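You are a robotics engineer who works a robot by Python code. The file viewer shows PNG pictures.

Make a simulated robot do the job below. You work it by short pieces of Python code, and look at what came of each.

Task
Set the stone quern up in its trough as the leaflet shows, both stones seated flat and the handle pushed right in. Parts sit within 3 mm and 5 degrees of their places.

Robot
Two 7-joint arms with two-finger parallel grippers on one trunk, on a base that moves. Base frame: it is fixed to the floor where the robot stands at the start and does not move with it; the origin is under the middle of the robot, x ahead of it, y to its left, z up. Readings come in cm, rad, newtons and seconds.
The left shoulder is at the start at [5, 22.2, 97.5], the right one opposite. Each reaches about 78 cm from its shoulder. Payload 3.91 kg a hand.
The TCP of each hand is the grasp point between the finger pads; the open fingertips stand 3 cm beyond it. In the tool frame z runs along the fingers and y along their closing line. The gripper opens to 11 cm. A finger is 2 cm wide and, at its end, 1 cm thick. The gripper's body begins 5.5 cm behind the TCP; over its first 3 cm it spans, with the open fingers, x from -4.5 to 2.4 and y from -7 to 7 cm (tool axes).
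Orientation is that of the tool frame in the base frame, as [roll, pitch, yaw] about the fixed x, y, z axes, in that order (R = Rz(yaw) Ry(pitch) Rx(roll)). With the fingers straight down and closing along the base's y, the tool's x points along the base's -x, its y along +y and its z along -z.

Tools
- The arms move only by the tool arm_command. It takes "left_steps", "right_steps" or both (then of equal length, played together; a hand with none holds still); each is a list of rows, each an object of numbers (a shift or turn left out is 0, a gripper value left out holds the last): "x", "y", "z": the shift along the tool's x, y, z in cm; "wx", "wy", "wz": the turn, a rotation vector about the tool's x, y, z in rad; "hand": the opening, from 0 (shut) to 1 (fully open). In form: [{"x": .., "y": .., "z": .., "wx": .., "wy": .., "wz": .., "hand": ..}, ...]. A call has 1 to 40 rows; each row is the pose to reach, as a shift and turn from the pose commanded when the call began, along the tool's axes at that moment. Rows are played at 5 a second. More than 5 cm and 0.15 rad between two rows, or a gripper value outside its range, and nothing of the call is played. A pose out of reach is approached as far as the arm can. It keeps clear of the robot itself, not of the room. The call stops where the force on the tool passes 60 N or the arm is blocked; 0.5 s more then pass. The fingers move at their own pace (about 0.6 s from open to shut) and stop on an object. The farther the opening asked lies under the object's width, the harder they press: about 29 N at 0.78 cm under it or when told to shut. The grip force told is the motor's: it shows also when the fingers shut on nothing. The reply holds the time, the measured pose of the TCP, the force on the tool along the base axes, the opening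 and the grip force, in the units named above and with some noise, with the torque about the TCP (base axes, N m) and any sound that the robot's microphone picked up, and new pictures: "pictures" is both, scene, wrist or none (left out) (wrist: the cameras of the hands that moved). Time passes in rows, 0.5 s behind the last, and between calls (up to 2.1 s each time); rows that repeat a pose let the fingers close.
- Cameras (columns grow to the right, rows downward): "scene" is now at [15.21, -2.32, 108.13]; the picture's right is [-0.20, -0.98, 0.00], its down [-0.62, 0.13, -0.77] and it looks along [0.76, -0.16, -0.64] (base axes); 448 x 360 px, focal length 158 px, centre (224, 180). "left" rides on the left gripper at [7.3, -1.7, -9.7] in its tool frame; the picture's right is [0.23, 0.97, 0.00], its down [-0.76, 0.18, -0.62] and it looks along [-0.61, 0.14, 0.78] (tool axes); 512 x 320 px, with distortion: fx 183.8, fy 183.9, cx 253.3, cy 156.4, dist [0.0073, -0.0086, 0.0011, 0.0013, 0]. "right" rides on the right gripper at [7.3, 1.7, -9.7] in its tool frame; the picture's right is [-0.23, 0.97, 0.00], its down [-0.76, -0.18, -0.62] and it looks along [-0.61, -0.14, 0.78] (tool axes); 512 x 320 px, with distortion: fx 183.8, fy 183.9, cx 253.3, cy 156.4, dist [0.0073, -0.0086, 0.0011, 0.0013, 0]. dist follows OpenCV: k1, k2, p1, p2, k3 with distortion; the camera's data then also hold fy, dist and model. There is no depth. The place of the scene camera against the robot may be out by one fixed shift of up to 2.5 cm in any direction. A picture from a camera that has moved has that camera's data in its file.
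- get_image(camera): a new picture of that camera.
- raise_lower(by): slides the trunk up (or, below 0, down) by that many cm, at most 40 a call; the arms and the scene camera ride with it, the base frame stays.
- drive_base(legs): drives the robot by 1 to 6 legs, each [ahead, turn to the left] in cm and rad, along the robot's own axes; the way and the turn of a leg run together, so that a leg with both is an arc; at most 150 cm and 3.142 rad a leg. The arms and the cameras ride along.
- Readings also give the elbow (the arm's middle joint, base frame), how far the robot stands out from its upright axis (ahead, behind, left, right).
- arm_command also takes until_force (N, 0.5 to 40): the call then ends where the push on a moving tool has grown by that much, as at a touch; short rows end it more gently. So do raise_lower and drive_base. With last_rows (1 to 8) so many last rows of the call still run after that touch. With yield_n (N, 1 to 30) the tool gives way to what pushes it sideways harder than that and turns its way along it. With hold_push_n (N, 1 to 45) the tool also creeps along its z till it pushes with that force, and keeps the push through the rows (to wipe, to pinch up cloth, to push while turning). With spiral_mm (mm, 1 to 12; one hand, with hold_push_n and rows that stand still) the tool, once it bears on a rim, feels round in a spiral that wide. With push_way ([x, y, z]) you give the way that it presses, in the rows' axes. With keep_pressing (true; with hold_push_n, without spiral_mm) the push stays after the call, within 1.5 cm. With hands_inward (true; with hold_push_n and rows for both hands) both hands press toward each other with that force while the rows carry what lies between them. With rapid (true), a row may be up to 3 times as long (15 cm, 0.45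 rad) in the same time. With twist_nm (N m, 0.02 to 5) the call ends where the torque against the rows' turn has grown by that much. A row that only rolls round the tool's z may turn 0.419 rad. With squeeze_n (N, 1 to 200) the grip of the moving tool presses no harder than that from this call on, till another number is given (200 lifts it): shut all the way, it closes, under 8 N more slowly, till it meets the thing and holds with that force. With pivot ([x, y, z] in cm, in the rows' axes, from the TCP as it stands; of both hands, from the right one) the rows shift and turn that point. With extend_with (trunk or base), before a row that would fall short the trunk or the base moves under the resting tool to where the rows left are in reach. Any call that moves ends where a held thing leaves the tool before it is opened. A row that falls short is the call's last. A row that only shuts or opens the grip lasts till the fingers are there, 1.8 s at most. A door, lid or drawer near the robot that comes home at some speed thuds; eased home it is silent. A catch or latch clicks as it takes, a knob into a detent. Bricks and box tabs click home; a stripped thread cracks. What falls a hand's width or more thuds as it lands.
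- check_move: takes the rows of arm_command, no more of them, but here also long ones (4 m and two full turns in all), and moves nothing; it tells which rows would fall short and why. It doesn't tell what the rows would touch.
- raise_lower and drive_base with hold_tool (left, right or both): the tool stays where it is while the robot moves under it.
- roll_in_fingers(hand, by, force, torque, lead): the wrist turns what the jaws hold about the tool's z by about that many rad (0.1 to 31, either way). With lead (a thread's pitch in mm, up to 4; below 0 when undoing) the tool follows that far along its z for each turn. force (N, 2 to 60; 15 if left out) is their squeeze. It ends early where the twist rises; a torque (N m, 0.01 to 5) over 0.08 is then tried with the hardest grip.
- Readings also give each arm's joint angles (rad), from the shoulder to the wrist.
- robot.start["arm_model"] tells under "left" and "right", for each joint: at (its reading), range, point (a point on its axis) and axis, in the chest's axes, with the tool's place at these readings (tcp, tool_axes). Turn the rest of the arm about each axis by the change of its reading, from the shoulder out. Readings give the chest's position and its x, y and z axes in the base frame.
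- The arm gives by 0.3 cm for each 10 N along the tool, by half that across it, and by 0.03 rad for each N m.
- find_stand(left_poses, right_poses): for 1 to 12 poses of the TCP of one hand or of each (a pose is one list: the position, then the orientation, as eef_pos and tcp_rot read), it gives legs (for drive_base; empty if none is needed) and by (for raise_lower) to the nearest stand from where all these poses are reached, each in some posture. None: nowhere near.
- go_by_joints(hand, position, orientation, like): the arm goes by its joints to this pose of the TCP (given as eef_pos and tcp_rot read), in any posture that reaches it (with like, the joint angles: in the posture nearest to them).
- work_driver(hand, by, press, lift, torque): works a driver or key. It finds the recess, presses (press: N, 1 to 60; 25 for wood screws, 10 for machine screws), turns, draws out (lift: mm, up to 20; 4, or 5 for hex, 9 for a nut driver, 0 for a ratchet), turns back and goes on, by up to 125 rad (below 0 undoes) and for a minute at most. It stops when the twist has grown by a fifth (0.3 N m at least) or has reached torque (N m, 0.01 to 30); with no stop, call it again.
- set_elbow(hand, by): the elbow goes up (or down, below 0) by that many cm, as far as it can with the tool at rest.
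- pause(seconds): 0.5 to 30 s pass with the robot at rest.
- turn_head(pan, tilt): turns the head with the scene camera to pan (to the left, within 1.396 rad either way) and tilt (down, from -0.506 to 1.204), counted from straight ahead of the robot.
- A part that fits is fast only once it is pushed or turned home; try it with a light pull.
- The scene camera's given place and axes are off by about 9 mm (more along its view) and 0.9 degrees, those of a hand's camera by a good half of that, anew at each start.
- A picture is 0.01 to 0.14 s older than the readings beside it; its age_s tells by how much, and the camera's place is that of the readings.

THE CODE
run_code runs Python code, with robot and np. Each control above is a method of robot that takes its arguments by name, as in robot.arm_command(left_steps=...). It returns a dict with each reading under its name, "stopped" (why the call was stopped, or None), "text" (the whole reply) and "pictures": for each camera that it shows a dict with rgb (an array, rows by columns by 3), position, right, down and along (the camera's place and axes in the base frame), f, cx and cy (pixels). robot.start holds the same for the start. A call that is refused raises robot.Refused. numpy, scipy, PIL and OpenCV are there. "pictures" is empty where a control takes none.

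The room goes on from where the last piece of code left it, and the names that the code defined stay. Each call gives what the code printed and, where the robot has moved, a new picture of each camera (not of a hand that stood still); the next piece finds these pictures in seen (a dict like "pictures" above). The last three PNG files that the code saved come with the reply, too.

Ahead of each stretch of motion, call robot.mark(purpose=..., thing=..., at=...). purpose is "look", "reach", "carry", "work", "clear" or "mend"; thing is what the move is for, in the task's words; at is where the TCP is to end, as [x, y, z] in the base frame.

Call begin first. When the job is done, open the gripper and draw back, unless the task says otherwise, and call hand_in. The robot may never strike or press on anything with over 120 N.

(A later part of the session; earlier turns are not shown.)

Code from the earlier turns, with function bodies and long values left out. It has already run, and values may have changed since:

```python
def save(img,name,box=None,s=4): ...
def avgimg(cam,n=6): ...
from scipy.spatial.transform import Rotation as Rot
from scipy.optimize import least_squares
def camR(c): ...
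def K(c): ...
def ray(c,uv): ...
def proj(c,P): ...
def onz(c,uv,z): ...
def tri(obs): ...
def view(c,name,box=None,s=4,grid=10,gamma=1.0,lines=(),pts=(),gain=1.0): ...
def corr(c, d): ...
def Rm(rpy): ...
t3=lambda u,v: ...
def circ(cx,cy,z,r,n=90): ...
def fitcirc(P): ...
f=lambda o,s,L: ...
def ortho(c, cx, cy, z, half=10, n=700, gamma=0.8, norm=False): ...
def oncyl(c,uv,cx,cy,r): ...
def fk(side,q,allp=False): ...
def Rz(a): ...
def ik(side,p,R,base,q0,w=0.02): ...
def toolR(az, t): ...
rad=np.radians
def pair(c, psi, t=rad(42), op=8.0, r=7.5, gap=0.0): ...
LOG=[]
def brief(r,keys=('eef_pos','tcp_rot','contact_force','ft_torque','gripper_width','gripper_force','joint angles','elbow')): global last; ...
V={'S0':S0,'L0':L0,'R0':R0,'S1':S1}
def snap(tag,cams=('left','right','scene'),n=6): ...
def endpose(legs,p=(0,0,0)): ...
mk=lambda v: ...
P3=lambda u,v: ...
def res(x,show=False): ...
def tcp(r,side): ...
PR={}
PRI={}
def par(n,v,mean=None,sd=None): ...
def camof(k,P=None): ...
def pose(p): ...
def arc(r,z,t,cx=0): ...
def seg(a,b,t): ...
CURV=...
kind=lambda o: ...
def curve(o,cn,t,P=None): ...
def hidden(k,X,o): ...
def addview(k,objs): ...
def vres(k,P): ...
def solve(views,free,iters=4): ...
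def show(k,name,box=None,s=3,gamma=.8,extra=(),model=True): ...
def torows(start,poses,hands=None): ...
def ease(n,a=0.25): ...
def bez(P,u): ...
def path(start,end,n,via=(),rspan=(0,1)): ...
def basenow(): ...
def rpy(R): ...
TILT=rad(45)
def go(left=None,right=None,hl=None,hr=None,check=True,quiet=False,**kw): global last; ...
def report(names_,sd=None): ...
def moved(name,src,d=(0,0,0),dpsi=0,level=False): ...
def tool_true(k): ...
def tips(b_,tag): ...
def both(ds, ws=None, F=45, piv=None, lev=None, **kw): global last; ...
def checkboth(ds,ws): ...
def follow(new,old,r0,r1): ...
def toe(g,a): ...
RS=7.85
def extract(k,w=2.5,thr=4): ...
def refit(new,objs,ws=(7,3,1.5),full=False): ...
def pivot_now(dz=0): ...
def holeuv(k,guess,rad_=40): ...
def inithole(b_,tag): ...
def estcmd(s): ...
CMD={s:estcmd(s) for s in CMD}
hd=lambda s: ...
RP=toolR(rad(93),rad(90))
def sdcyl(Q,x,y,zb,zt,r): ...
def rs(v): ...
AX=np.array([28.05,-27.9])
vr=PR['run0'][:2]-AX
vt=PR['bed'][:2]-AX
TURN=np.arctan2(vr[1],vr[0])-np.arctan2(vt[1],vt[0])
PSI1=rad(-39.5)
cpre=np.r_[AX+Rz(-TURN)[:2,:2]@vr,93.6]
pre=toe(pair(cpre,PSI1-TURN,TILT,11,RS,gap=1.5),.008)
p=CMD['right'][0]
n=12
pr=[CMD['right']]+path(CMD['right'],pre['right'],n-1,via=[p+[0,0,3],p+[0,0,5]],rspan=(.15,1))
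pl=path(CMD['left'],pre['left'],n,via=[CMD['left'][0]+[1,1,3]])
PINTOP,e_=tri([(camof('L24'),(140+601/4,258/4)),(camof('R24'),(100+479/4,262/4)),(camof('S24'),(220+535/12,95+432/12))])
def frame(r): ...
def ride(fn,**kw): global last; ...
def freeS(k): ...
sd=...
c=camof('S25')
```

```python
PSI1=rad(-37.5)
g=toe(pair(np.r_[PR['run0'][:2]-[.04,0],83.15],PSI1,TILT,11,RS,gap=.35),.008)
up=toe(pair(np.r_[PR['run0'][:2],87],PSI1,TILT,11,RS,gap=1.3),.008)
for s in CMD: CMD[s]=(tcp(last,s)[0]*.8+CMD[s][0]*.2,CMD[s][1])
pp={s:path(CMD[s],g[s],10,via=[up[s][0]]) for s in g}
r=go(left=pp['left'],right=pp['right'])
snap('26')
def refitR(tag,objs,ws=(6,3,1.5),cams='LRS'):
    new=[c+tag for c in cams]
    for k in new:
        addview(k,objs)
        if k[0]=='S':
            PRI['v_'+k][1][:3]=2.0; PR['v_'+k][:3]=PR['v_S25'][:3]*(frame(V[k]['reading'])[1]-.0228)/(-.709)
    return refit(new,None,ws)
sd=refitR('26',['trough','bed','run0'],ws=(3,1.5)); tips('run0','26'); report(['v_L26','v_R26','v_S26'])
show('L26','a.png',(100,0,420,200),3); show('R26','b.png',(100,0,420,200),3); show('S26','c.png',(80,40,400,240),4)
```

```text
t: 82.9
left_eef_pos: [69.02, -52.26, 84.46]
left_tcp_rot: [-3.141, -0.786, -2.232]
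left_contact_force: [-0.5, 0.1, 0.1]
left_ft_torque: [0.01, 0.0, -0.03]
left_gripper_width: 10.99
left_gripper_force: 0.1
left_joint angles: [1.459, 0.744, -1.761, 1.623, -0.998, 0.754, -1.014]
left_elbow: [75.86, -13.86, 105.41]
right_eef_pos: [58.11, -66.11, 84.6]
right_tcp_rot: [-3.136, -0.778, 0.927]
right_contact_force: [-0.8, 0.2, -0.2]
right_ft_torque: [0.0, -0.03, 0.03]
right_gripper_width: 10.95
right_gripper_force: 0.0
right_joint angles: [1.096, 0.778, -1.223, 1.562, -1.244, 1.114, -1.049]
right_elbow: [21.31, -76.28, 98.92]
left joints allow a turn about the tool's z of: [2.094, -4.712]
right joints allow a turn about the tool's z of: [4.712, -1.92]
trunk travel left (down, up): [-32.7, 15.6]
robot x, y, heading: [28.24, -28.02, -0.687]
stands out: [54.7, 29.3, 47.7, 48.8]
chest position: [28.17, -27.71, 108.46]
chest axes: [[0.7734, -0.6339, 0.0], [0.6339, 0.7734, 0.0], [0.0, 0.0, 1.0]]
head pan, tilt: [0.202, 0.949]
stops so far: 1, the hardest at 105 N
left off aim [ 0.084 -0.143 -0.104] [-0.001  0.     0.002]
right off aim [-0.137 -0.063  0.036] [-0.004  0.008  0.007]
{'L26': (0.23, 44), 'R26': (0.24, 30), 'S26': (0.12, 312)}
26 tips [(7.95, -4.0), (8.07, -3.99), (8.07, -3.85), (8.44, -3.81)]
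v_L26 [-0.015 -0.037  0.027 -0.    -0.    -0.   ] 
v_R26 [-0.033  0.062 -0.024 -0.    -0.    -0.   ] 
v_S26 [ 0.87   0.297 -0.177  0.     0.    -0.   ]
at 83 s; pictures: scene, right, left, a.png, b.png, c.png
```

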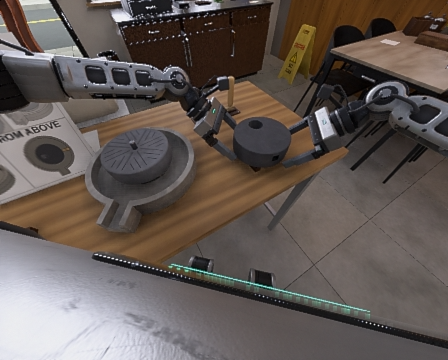

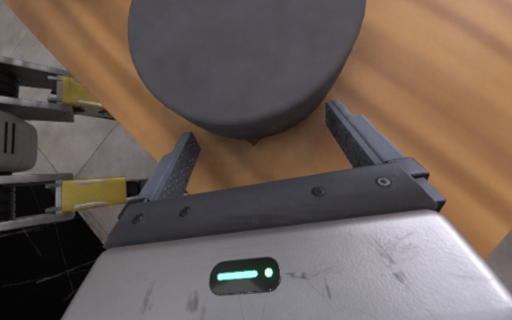

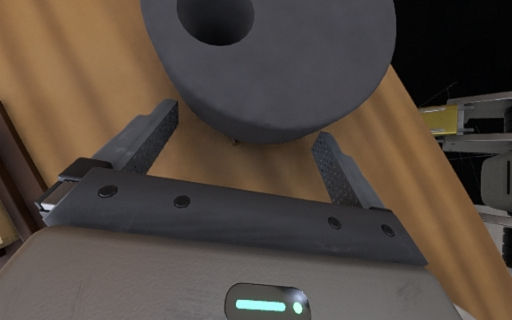

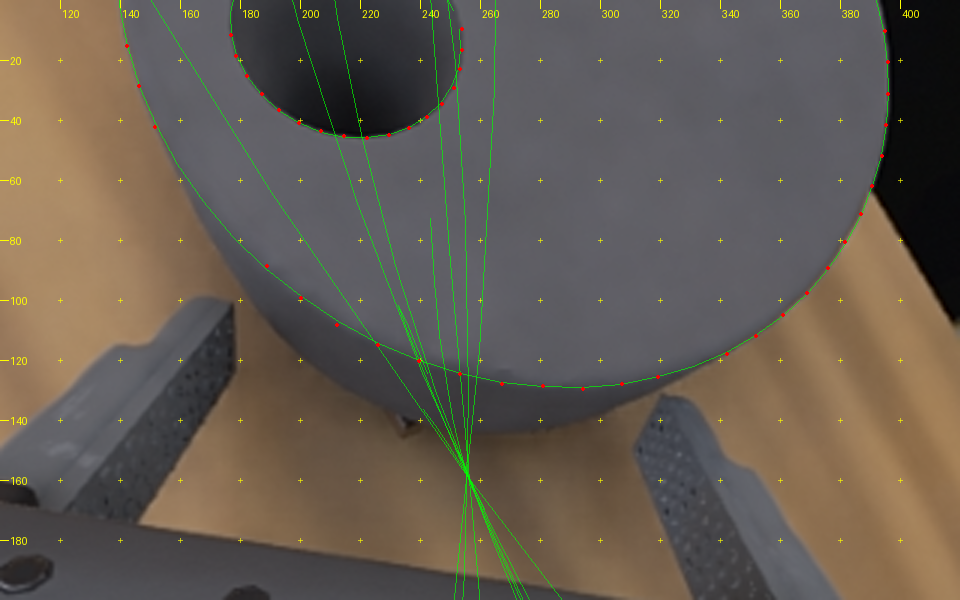

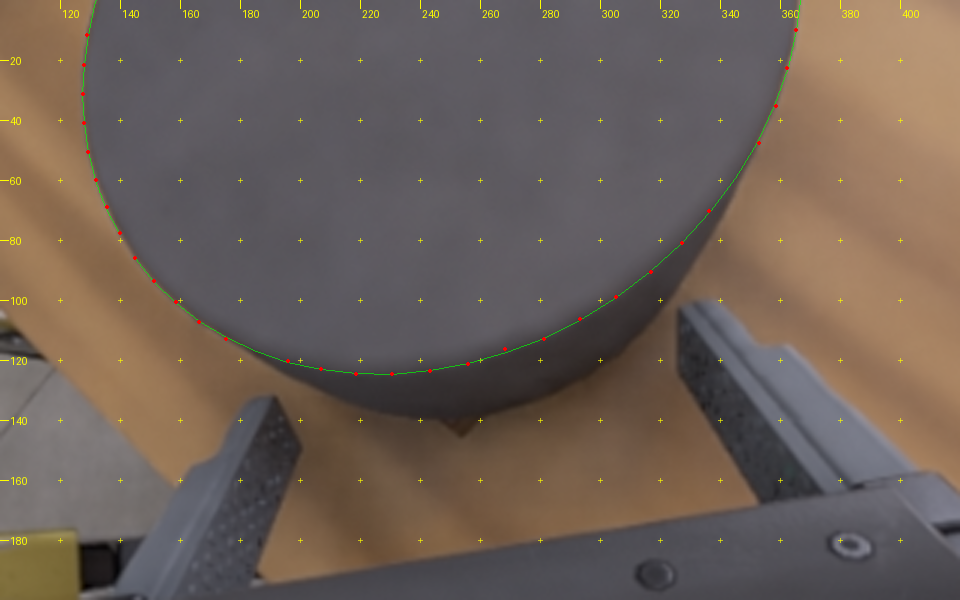

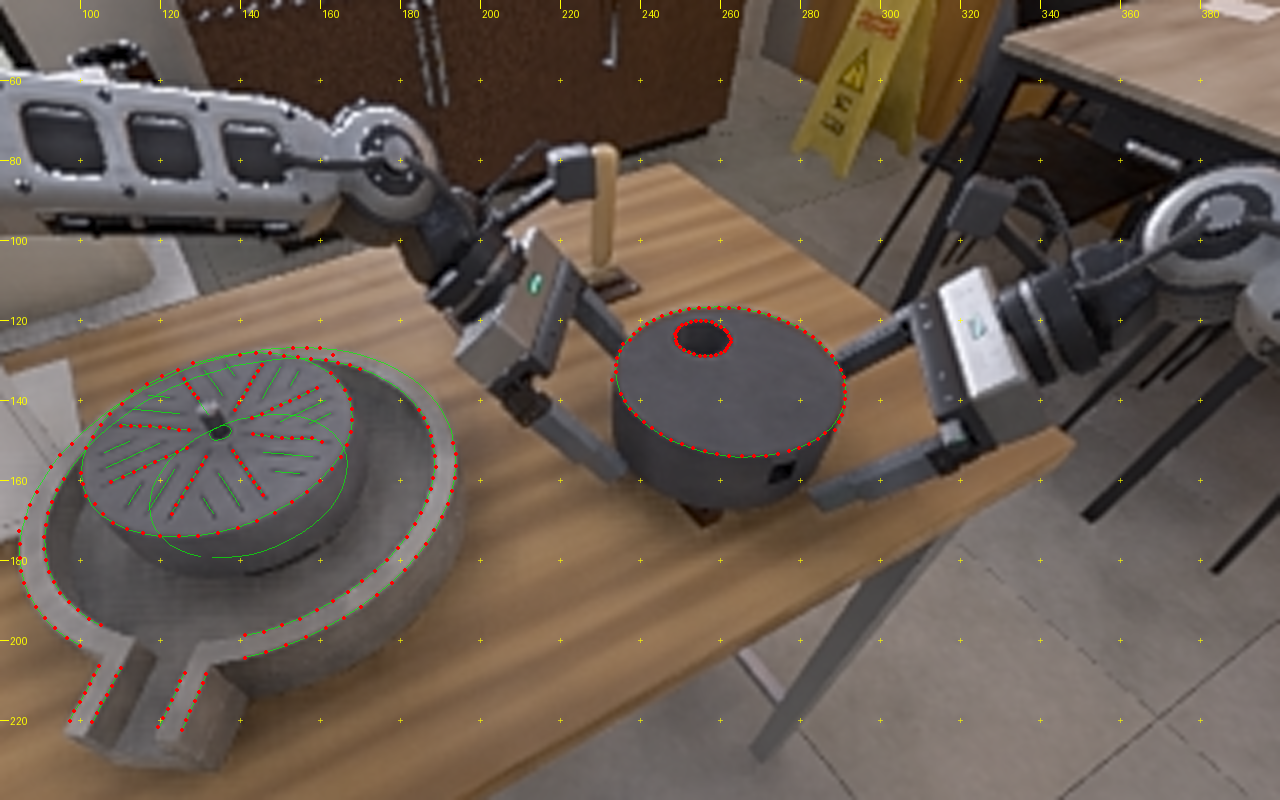

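```python
robot.mark(purpose='carry',thing='runner stone',at=[72.6,-35.9,91.4])
Z=[0,0,0,0,0,0,0,.15,.4,.7,1.0,1.3,1.55,1.7,1.7,1.7]
r=both([(0,0,z) for z in Z],F=45,lev=list(np.interp(np.arange(len(Z)),[4,10],[0,.12])))
snap('27'); moved('run27','run0',(0.2,-.15,1.0))
def initrun(name,ref='run0',rr=None):
    # from the fingertips: the stone's axis lies midway between the hands
    rr=rr or V['L26']['reading']; T=lambda r_:np.array([tcp(r_,s)[0]+tcp(r_,s)[1]@[1,sg*5.5,3] for s in ('left','right') for sg in (1,-1)])
    A,B=T(rr),T(last); Rr=Rot.align_vectors(B-B.mean(0),A-A.mean(0))[0].as_matrix(); p,R=pose(PR[ref]); R=Rr@R
    up=R[:,2]; c_=B.mean(0)+up*(p[2]-A.mean(0)[2])
    par(name,[*c_,np.arctan2(R[1,0],R[0,0])%(2*np.pi),-up[1],up[0]],sd=[1,1,1,.1,.03,.03]); print('init',PR[name])
initrun('run27')
sd=refitR('27',['trough','bed','run27']); report(['run0','run27'],sd); tips('run27','27')
show('L27','a.png',(100,0,420,200),3); show('R27','b.png',(100,0,420,200),3); show('S27','c.png',(180,70,340,200),6)
```

```text
t: 86.3
left_eef_pos: [68.89, -52.94, 85.17]
left_tcp_rot: [3.124, -0.725, -2.227]
left_contact_force: [26.1, 36.6, -12.3]
left_mean force: [26.69, 35.9, -12.12]
left_ft_torque: [0.83, -0.64, -0.53]
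left_gripper_width: 11.0
left_gripper_force: 0.3
left_joint angles: [1.511, 0.703, -1.784, 1.616, -1.04, 0.796, -0.929]
left_elbow: [75.85, -15.26, 106.82]
right_eef_pos: [58.85, -65.9, 85.58]
right_tcp_rot: [-3.128, -0.72, 0.912]
right_contact_force: [-26.6, -35.5, -8.8]
right_mean force: [-26.62, -36.08, -9.08]
right_ft_torque: [-0.78, 0.54, 0.31]
right_gripper_width: 11.01
right_gripper_force: 1.7
right_joint angles: [1.15, 0.752, -1.241, 1.571, -1.299, 1.15, -0.96]
right_elbow: [22.37, -76.4, 99.67]
left joints allow a turn about the tool's z of: [2.094, -4.712]
right joints allow a turn about the tool's z of: [4.712, -2.094]
trunk travel left (down, up): [-32.7, 15.6]
robot x, y, heading: [28.24, -28.02, -0.687]
stands out: [55.1, 29.3, 46.8, 48.2]
chest position: [28.27, -27.84, 108.43]
chest axes: [[0.7734, -0.6339, -0.0017], [0.6339, 0.7734, 0.0001], [0.0013, -0.0011, 1.0]]
head pan, tilt: [0.202, 0.949]
stops so far: 1, the hardest at 105 N
left moved [-0.13 -0.68  0.71] [ 0.056 -0.027 -0.007]
right moved [0.74 0.21 0.98] [-0.043  0.04  -0.01 ]
mid [ 63.87  -59.42   85.375] F [ -0.5   1.1 -21.1] stopped None
init [ 63.928 -59.339  87.697   3.016  -0.015   0.024]
{'L27': (0.23, 49), 'R27': (0.21, 33), 'S27': (0.12, 332)}
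run0 [ 63.631 -59.082  87.019   3.011   0.      0.   ] 
run27 [ 63.833 -59.296  87.71    3.019  -0.014   0.02 ] [0.038 0.038 0.039 0.007 0.004 0.004]
27 tips [(7.68, -4.01), (7.79, -4.08), (7.72, -3.84), (7.75, -3.81)]
at 86 s; pictures: scene, right, left, a.png, b.png, c.png
```

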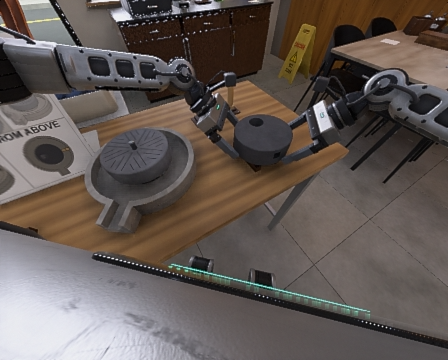

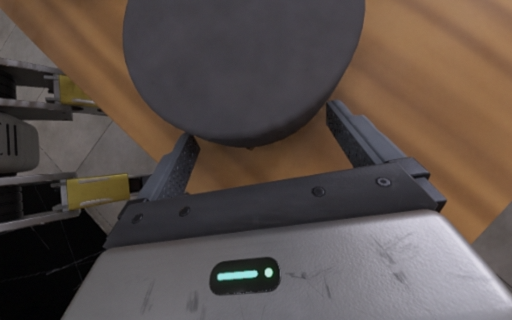

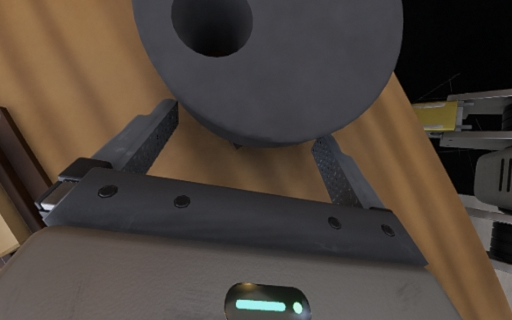

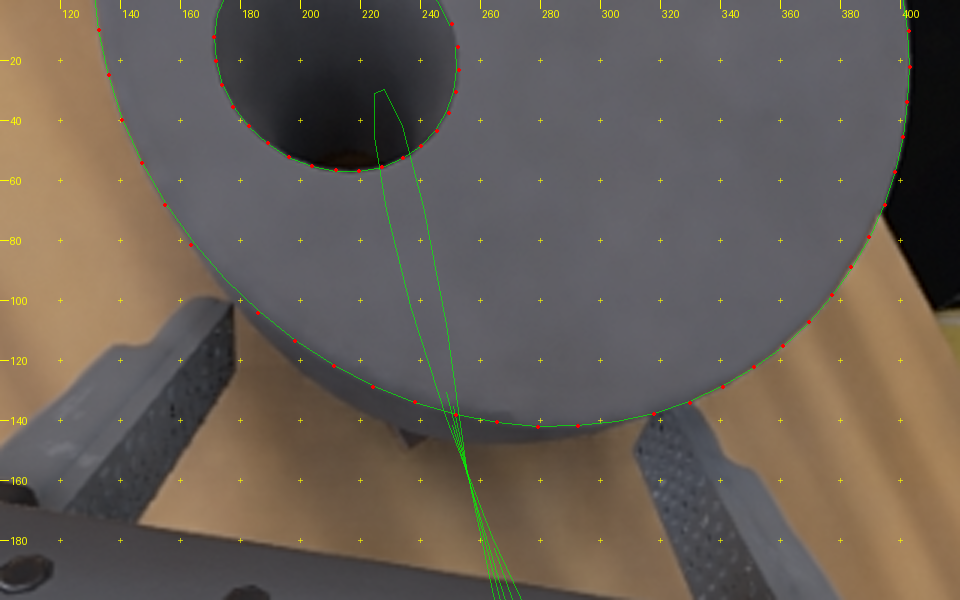

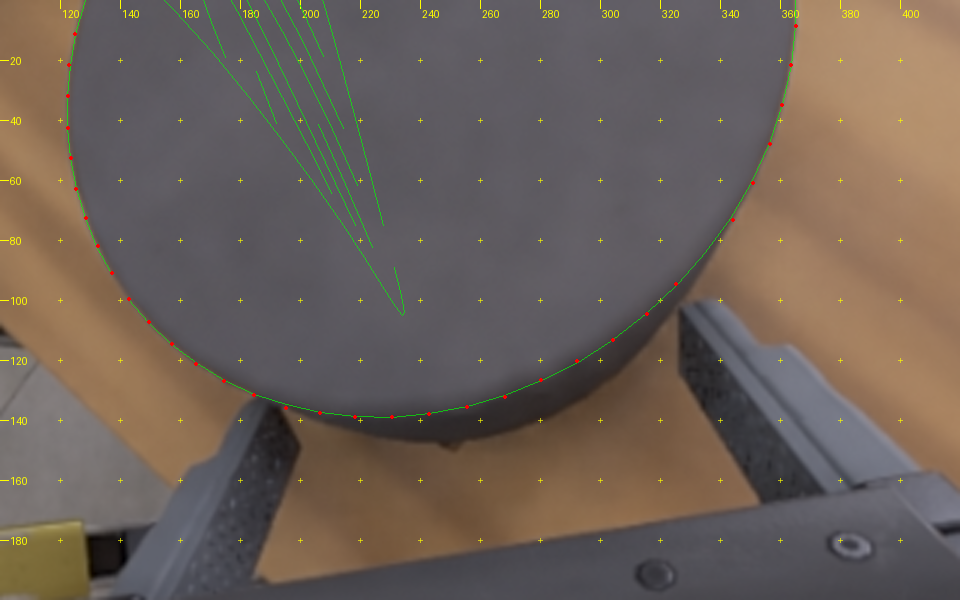

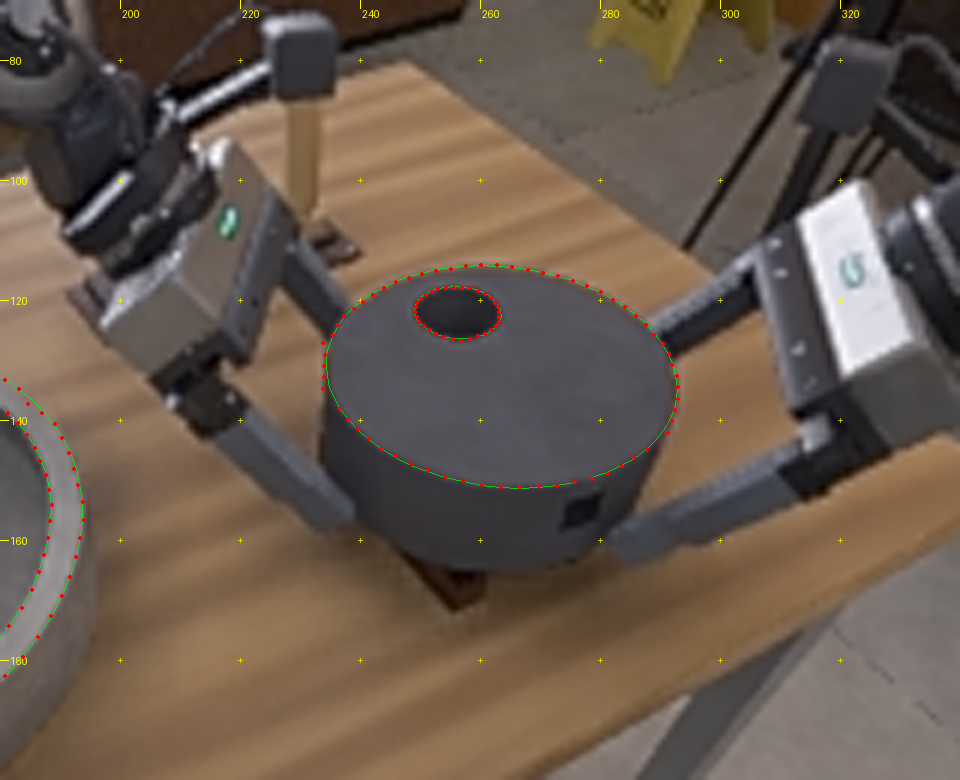

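```python
r=ride(robot.raise_lower,by=9.3)
snap('28'); initrun('run28')
sd=refitR('28',['trough','bed','run28']); report(['run27','run28'],sd); tips('run28','28')
show('L28','a.png',(100,0,420,200),3); show('R28','b.png',(100,0,420,200),3); show('S28','c.png',(80,70,340,260),5)
```

```text
t: 88.0
left_eef_pos: [68.88, -52.81, 94.32]
left_tcp_rot: [3.125, -0.725, -2.223]
left_contact_force: [27.2, 36.2, -12.6]
left_ft_torque: [0.88, -0.63, -0.49]
left_gripper_width: 11.0
left_gripper_force: 0.6
left_joint angles: [1.515, 0.705, -1.787, 1.62, -1.042, 0.792, -0.923]
left_elbow: [75.95, -15.18, 115.69]
right_eef_pos: [58.89, -65.93, 94.75]
right_tcp_rot: [-3.125, -0.721, 0.914]
right_contact_force: [-27.0, -35.8, -8.6]
right_ft_torque: [-0.78, 0.52, 0.42]
right_gripper_width: 11.01
right_gripper_force: 1.4
right_joint angles: [1.152, 0.75, -1.243, 1.569, -1.295, 1.152, -0.963]
right_elbow: [22.4, -76.38, 108.87]
trunk travel left (down, up): [-42.0, 6.3]
robot x, y, heading: [28.24, -28.02, -0.687]
stands out: [55.2, 29.3, 46.8, 48.2]
chest position: [28.14, -27.85, 117.58]
chest axes: [[0.7734, -0.6339, -0.0019], [0.6339, 0.7734, 0.0001], [0.0015, -0.0013, 1.0]]
head pan, tilt: [0.202, 0.949]
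stops so far: 1, the hardest at 105 N
mid [ 63.885 -59.37   94.535] turned 0.0 F [  0.2   0.4 -21.2] None
init [ 63.949 -59.284  96.858   3.023  -0.016   0.026]
{'L28': (0.21, 47), 'R28': (0.21, 31), 'S28': (0.12, 354)}
run27 [ 63.833 -59.296  87.71    3.019  -0.014   0.02 ] 
run28 [ 63.799 -59.324  96.966   3.027  -0.019   0.021] [0.038 0.039 0.041 0.007 0.005 0.004]
28 tips [(7.87, -3.99), (7.99, -4.08), (7.72, -4.05), (7.78, -3.97)]
at 88 s; pictures: scene, right, left, a.png, b.png, c.png
```

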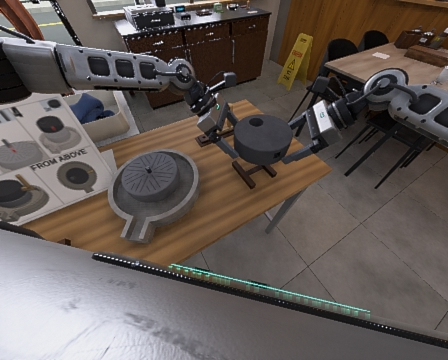

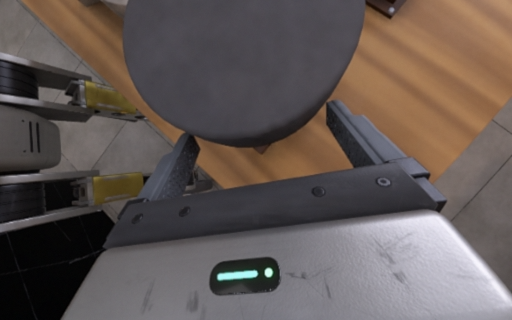

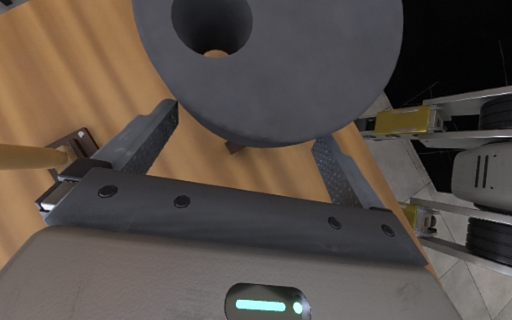

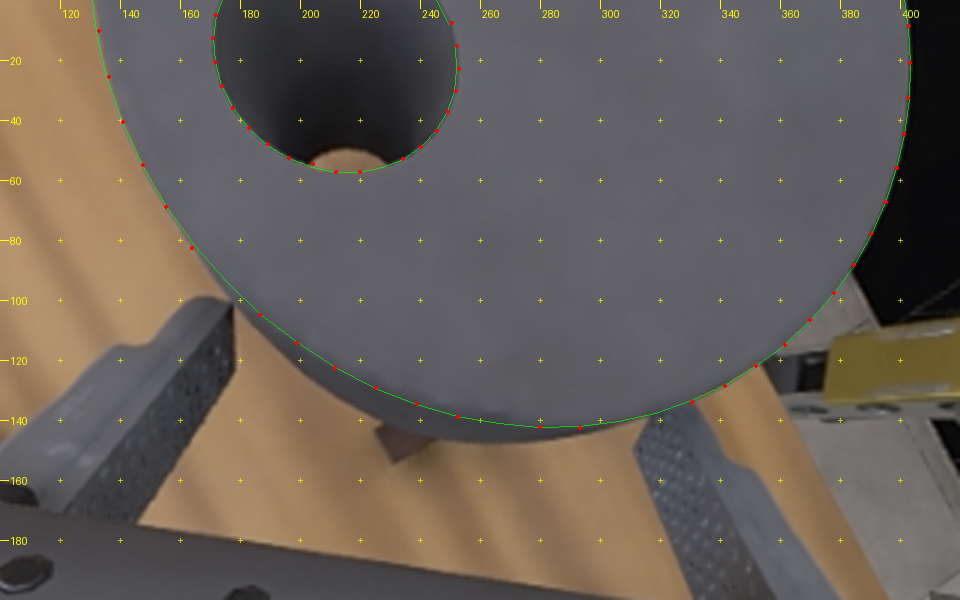

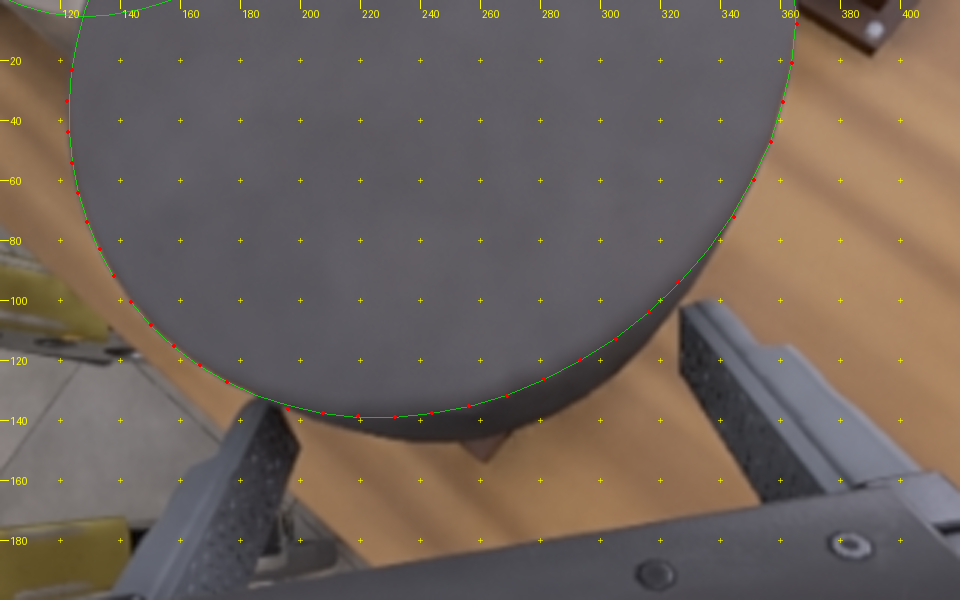

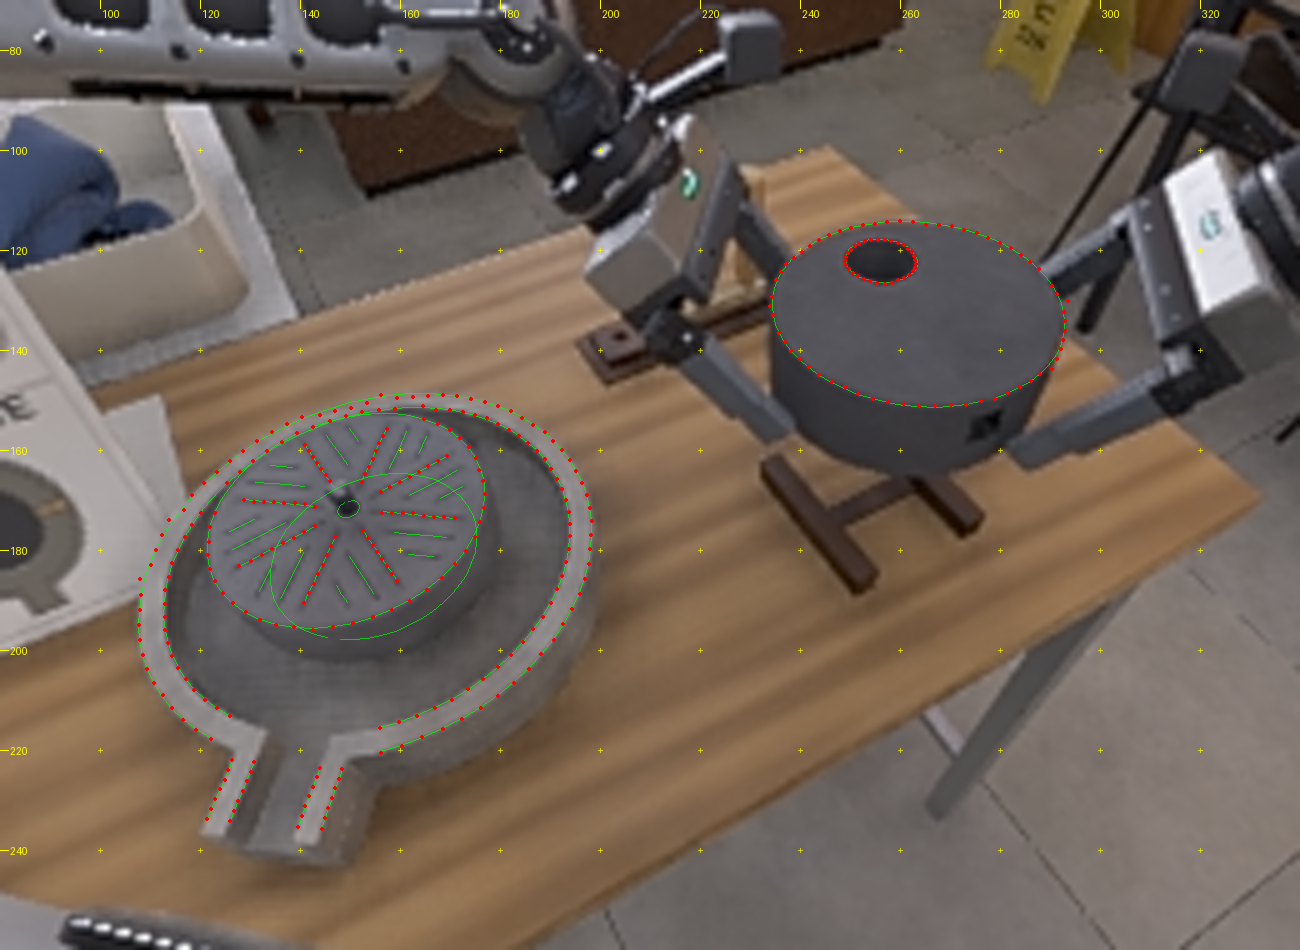

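```python
h0=frame(last)[1]; AX=np.array([28.15,-27.8]); c0=(tcp(last,'left')[0]+tcp(last,'right')[0])[:2]/2
def after(v):
    e=endpose([v],(*AX,h0)); return e[:2]+Rz(v[1])[:2,:2]@(c0-AX)
v=least_squares(lambda v:after(v)-PR['bed'][:2],[-3,.7]).x; print(v)
r=ride(robot.drive_base,legs=[[float(v[0]),float(v[1]*1.012)]])
snap('29'); initrun('run29')
sd=refitR('29',['trough','bed','run29']); report(['bed','run29','v_L29','v_R29','v_S29'],sd); tips('run29','29')
show('L29','a.png',(40,0,480,220),3); show('R29','b.png',(40,0,480,220),3); show('S29','c.png',(160,70,360,240),6)
```

```text
[-3.898  0.701]
t: 96.7
left_eef_pos: [72.01, -20.29, 94.4]
left_tcp_rot: [3.124, -0.724, -1.54]
left_contact_force: [-1.2, 44.5, -12.3]
left_ft_torque: [1.03, 0.06, -0.51]
left_gripper_width: 11.0
left_gripper_force: 0.2
left_joint angles: [1.515, 0.703, -1.785, 1.616, -1.04, 0.794, -0.925]
left_elbow: [53.7, 13.49, 115.84]
right_eef_pos: [72.46, -36.69, 94.74]
right_tcp_rot: [-3.129, -0.718, 1.598]
right_contact_force: [2.8, -45.8, -9.3]
right_ft_torque: [-0.93, -0.09, 0.42]
right_gripper_width: 11.01
right_gripper_force: 2.0
right_joint angles: [1.154, 0.75, -1.243, 1.569, -1.297, 1.152, -0.96]
right_elbow: [50.74, -67.71, 109.11]
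trunk travel left (down, up): [-41.9, 6.3]
robot x, y, heading: [24.45, -26.34, -0.002]
stands out: [55.2, 29.3, 46.7, 48.2]
chest position: [24.77, -26.5, 117.7]
chest axes: [[1.0, -0.0008, -0.002], [0.0008, 1.0, 0.0005], [0.002, -0.0005, 1.0]]
head pan, tilt: [0.202, 0.949]
stops so far: 1, the hardest at 105 N
mid [ 72.235 -28.49   94.57 ] turned 0.6857949462170894 F [  1.6  -1.3 -21.6] None
init [ 72.231 -28.418  96.889   3.702  -0.02    0.009]
{'L29': (0.16, 61), 'R29': (0.14, 51), 'S29': (0.12, 203)}
bed [ 72.215 -27.622  88.546   0.191   0.001   0.001] 
run29 [ 72.2   -28.316  97.026   3.703  -0.019   0.009] [0.023 0.029 0.039 0.007 0.005 0.003]
v_L29 [ 0.026 -0.07   0.027  0.     0.     0.   ] [0.03  0.032 0.035 0.001 0.001 0.001]
v_R29 [ 0.02  -0.036 -0.002 -0.     0.     0.   ] [0.033 0.032 0.035 0.001 0.001 0.001]
v_S29 [-0.03   0.028 -0.029  0.     0.    -0.   ] [0.067 0.061 0.1   0.001 0.001 0.001]
29 tips [(7.66, -4.11), (7.6, -4.15), (7.83, -3.99), (7.8, -4.0)]
at 97 s; pictures: scene, right, left, a.png, b.png, c.png
```

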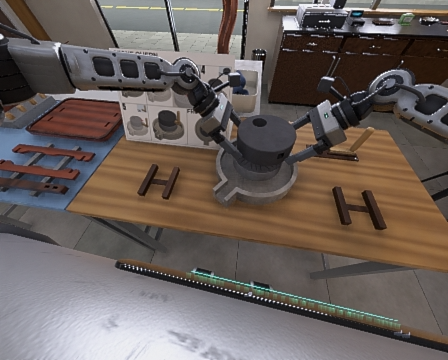

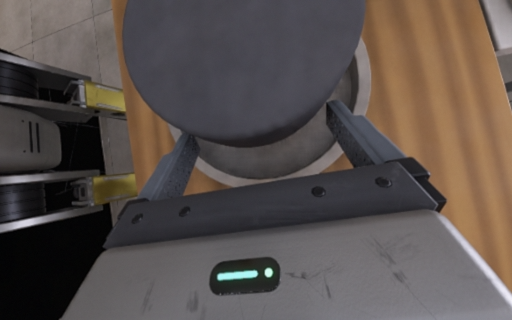

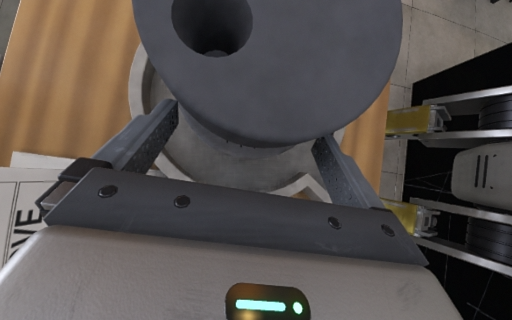

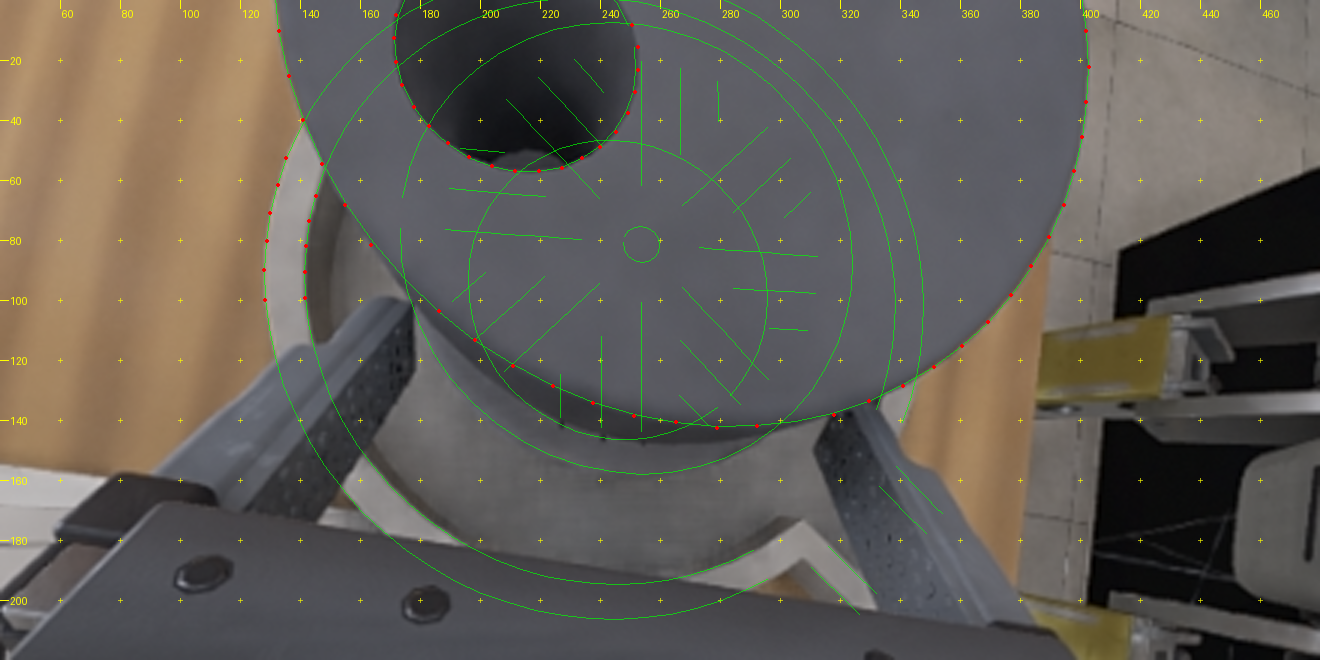

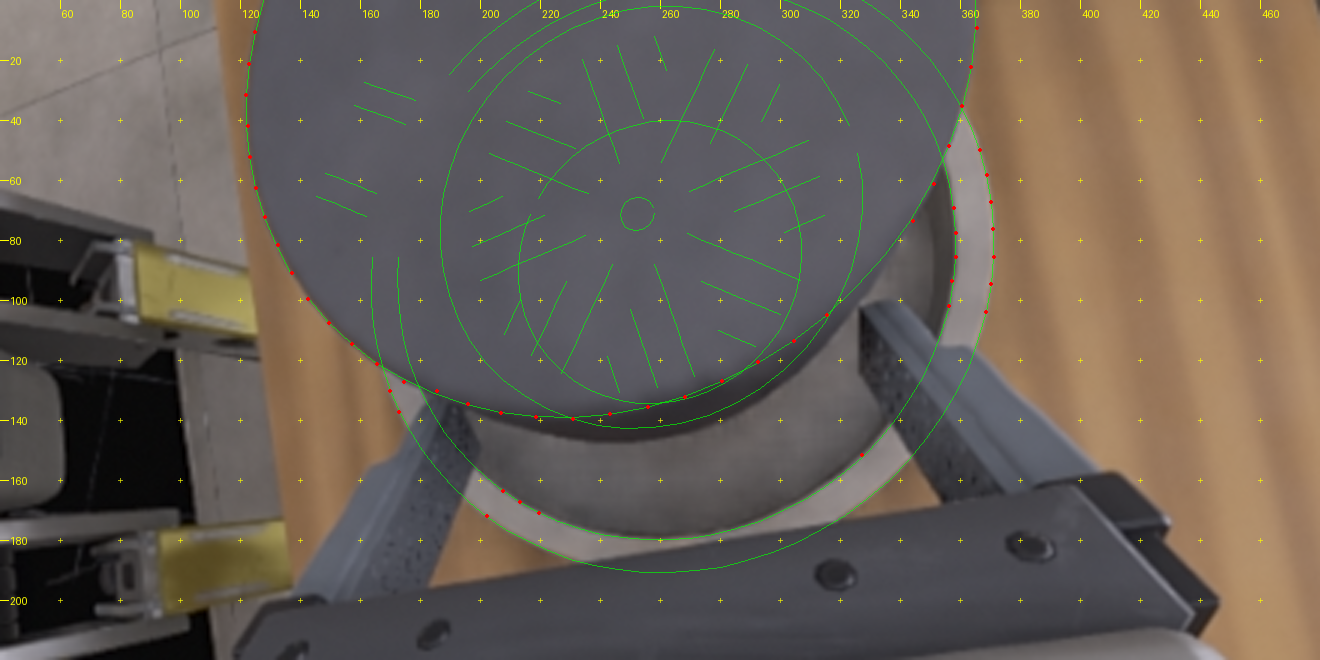

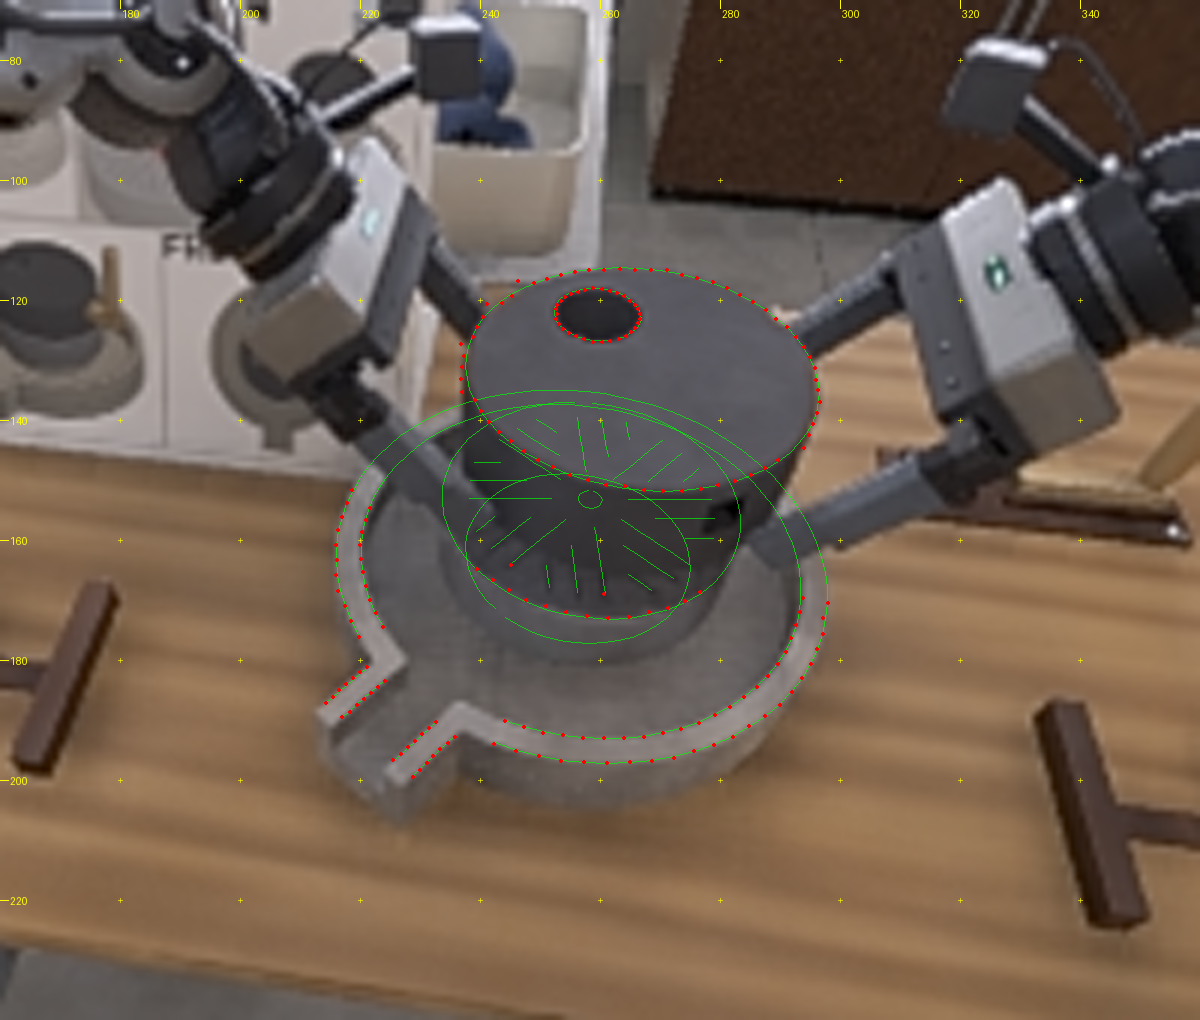

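```python
U=ease(8,.3)
r=both([np.array([.07,.78,-.75])*u for u in U],[(0,-.007*u,0) for u in U],lev=[-.05*u for u in U],F=45)
snap('30'); initrun('run30')
def runbottom(o): p,R=pose(PR[o]); return p-5.3*R[:,2]
sd=refitR('30',['trough','bed','run30']); report(['bed','run30','v_L30','v_R30'],sd); tips('run30','30'); print('bottom',runbottom('run30'))
show('L30','a.png',(40,0,480,220),3); show('R30','b.png',(40,0,480,220),3)
```

```text
t: 98.5
left_eef_pos: [72.01, -19.51, 93.77]
left_tcp_rot: [3.132, -0.721, -1.54]
left_contact_force: [-2.9, 44.9, -12.3]
left_ft_torque: [1.06, 0.01, -0.59]
left_gripper_width: 11.0
left_gripper_force: 0.5
left_joint angles: [1.501, 0.723, -1.789, 1.621, -1.049, 0.785, -0.941]
left_elbow: [53.23, 13.76, 115.82]
right_eef_pos: [72.59, -35.81, 94.16]
right_tcp_rot: [-3.127, -0.72, 1.604]
right_contact_force: [2.5, -45.2, -10.3]
right_ft_torque: [-0.96, -0.09, 0.48]
right_gripper_width: 11.01
right_gripper_force: 1.9
right_joint angles: [1.143, 0.73, -1.251, 1.557, -1.309, 1.136, -0.962]
right_elbow: [51.37, -67.22, 108.25]
left joints allow a turn about the tool's z of: [2.094, -4.712]
right joints allow a turn about the tool's z of: [4.712, -2.094]
trunk travel left (down, up): [-41.9, 6.3]
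robot x, y, heading: [24.44, -26.33, -0.002]
stands out: [55.3, 29.3, 47.2, 47.7]
chest position: [24.74, -26.45, 117.7]
chest axes: [[1.0, -0.0008, -0.0017], [0.0008, 1.0, 0.0], [0.0017, 0.0, 1.0]]
head pan, tilt: [0.202, 0.949]
stops so far: 1, the hardest at 105 N
left moved [ 0.    0.78 -0.63] [ 0.003 -0.006  0.005]
right moved [ 0.13  0.88 -0.58] [0.002 0.002 0.007]
mid [ 72.3   -27.66   93.965] F [ -0.4  -0.3 -22.6] stopped None
init [ 72.286 -27.56   96.282   3.709  -0.026   0.007]
{'L30': (0.18, 61), 'R30': (0.14, 47), 'S30': (0.12, 198)}
bed [ 72.215 -27.622  88.546   0.191   0.001   0.001] 
run30 [ 72.23  -27.589  96.253   3.705  -0.013   0.008] [0.023 0.029 0.037 0.007 0.005 0.003]
v_L30 [-0.044 -0.01   0.04  -0.    -0.    -0.   ] [0.03  0.032 0.033 0.001 0.001 0.001]
v_R30 [-0.027 -0.019 -0.052  0.    -0.    -0.   ] [0.032 0.032 0.033 0.001 0.001 0.001]
30 tips [(7.68, -4.06), (7.74, -4.05), (7.74, -3.72), (7.73, -3.69)]
bottom [ 72.187 -27.659  90.954]
at 99 s; pictures: scene, right, left, a.png, b.png
```

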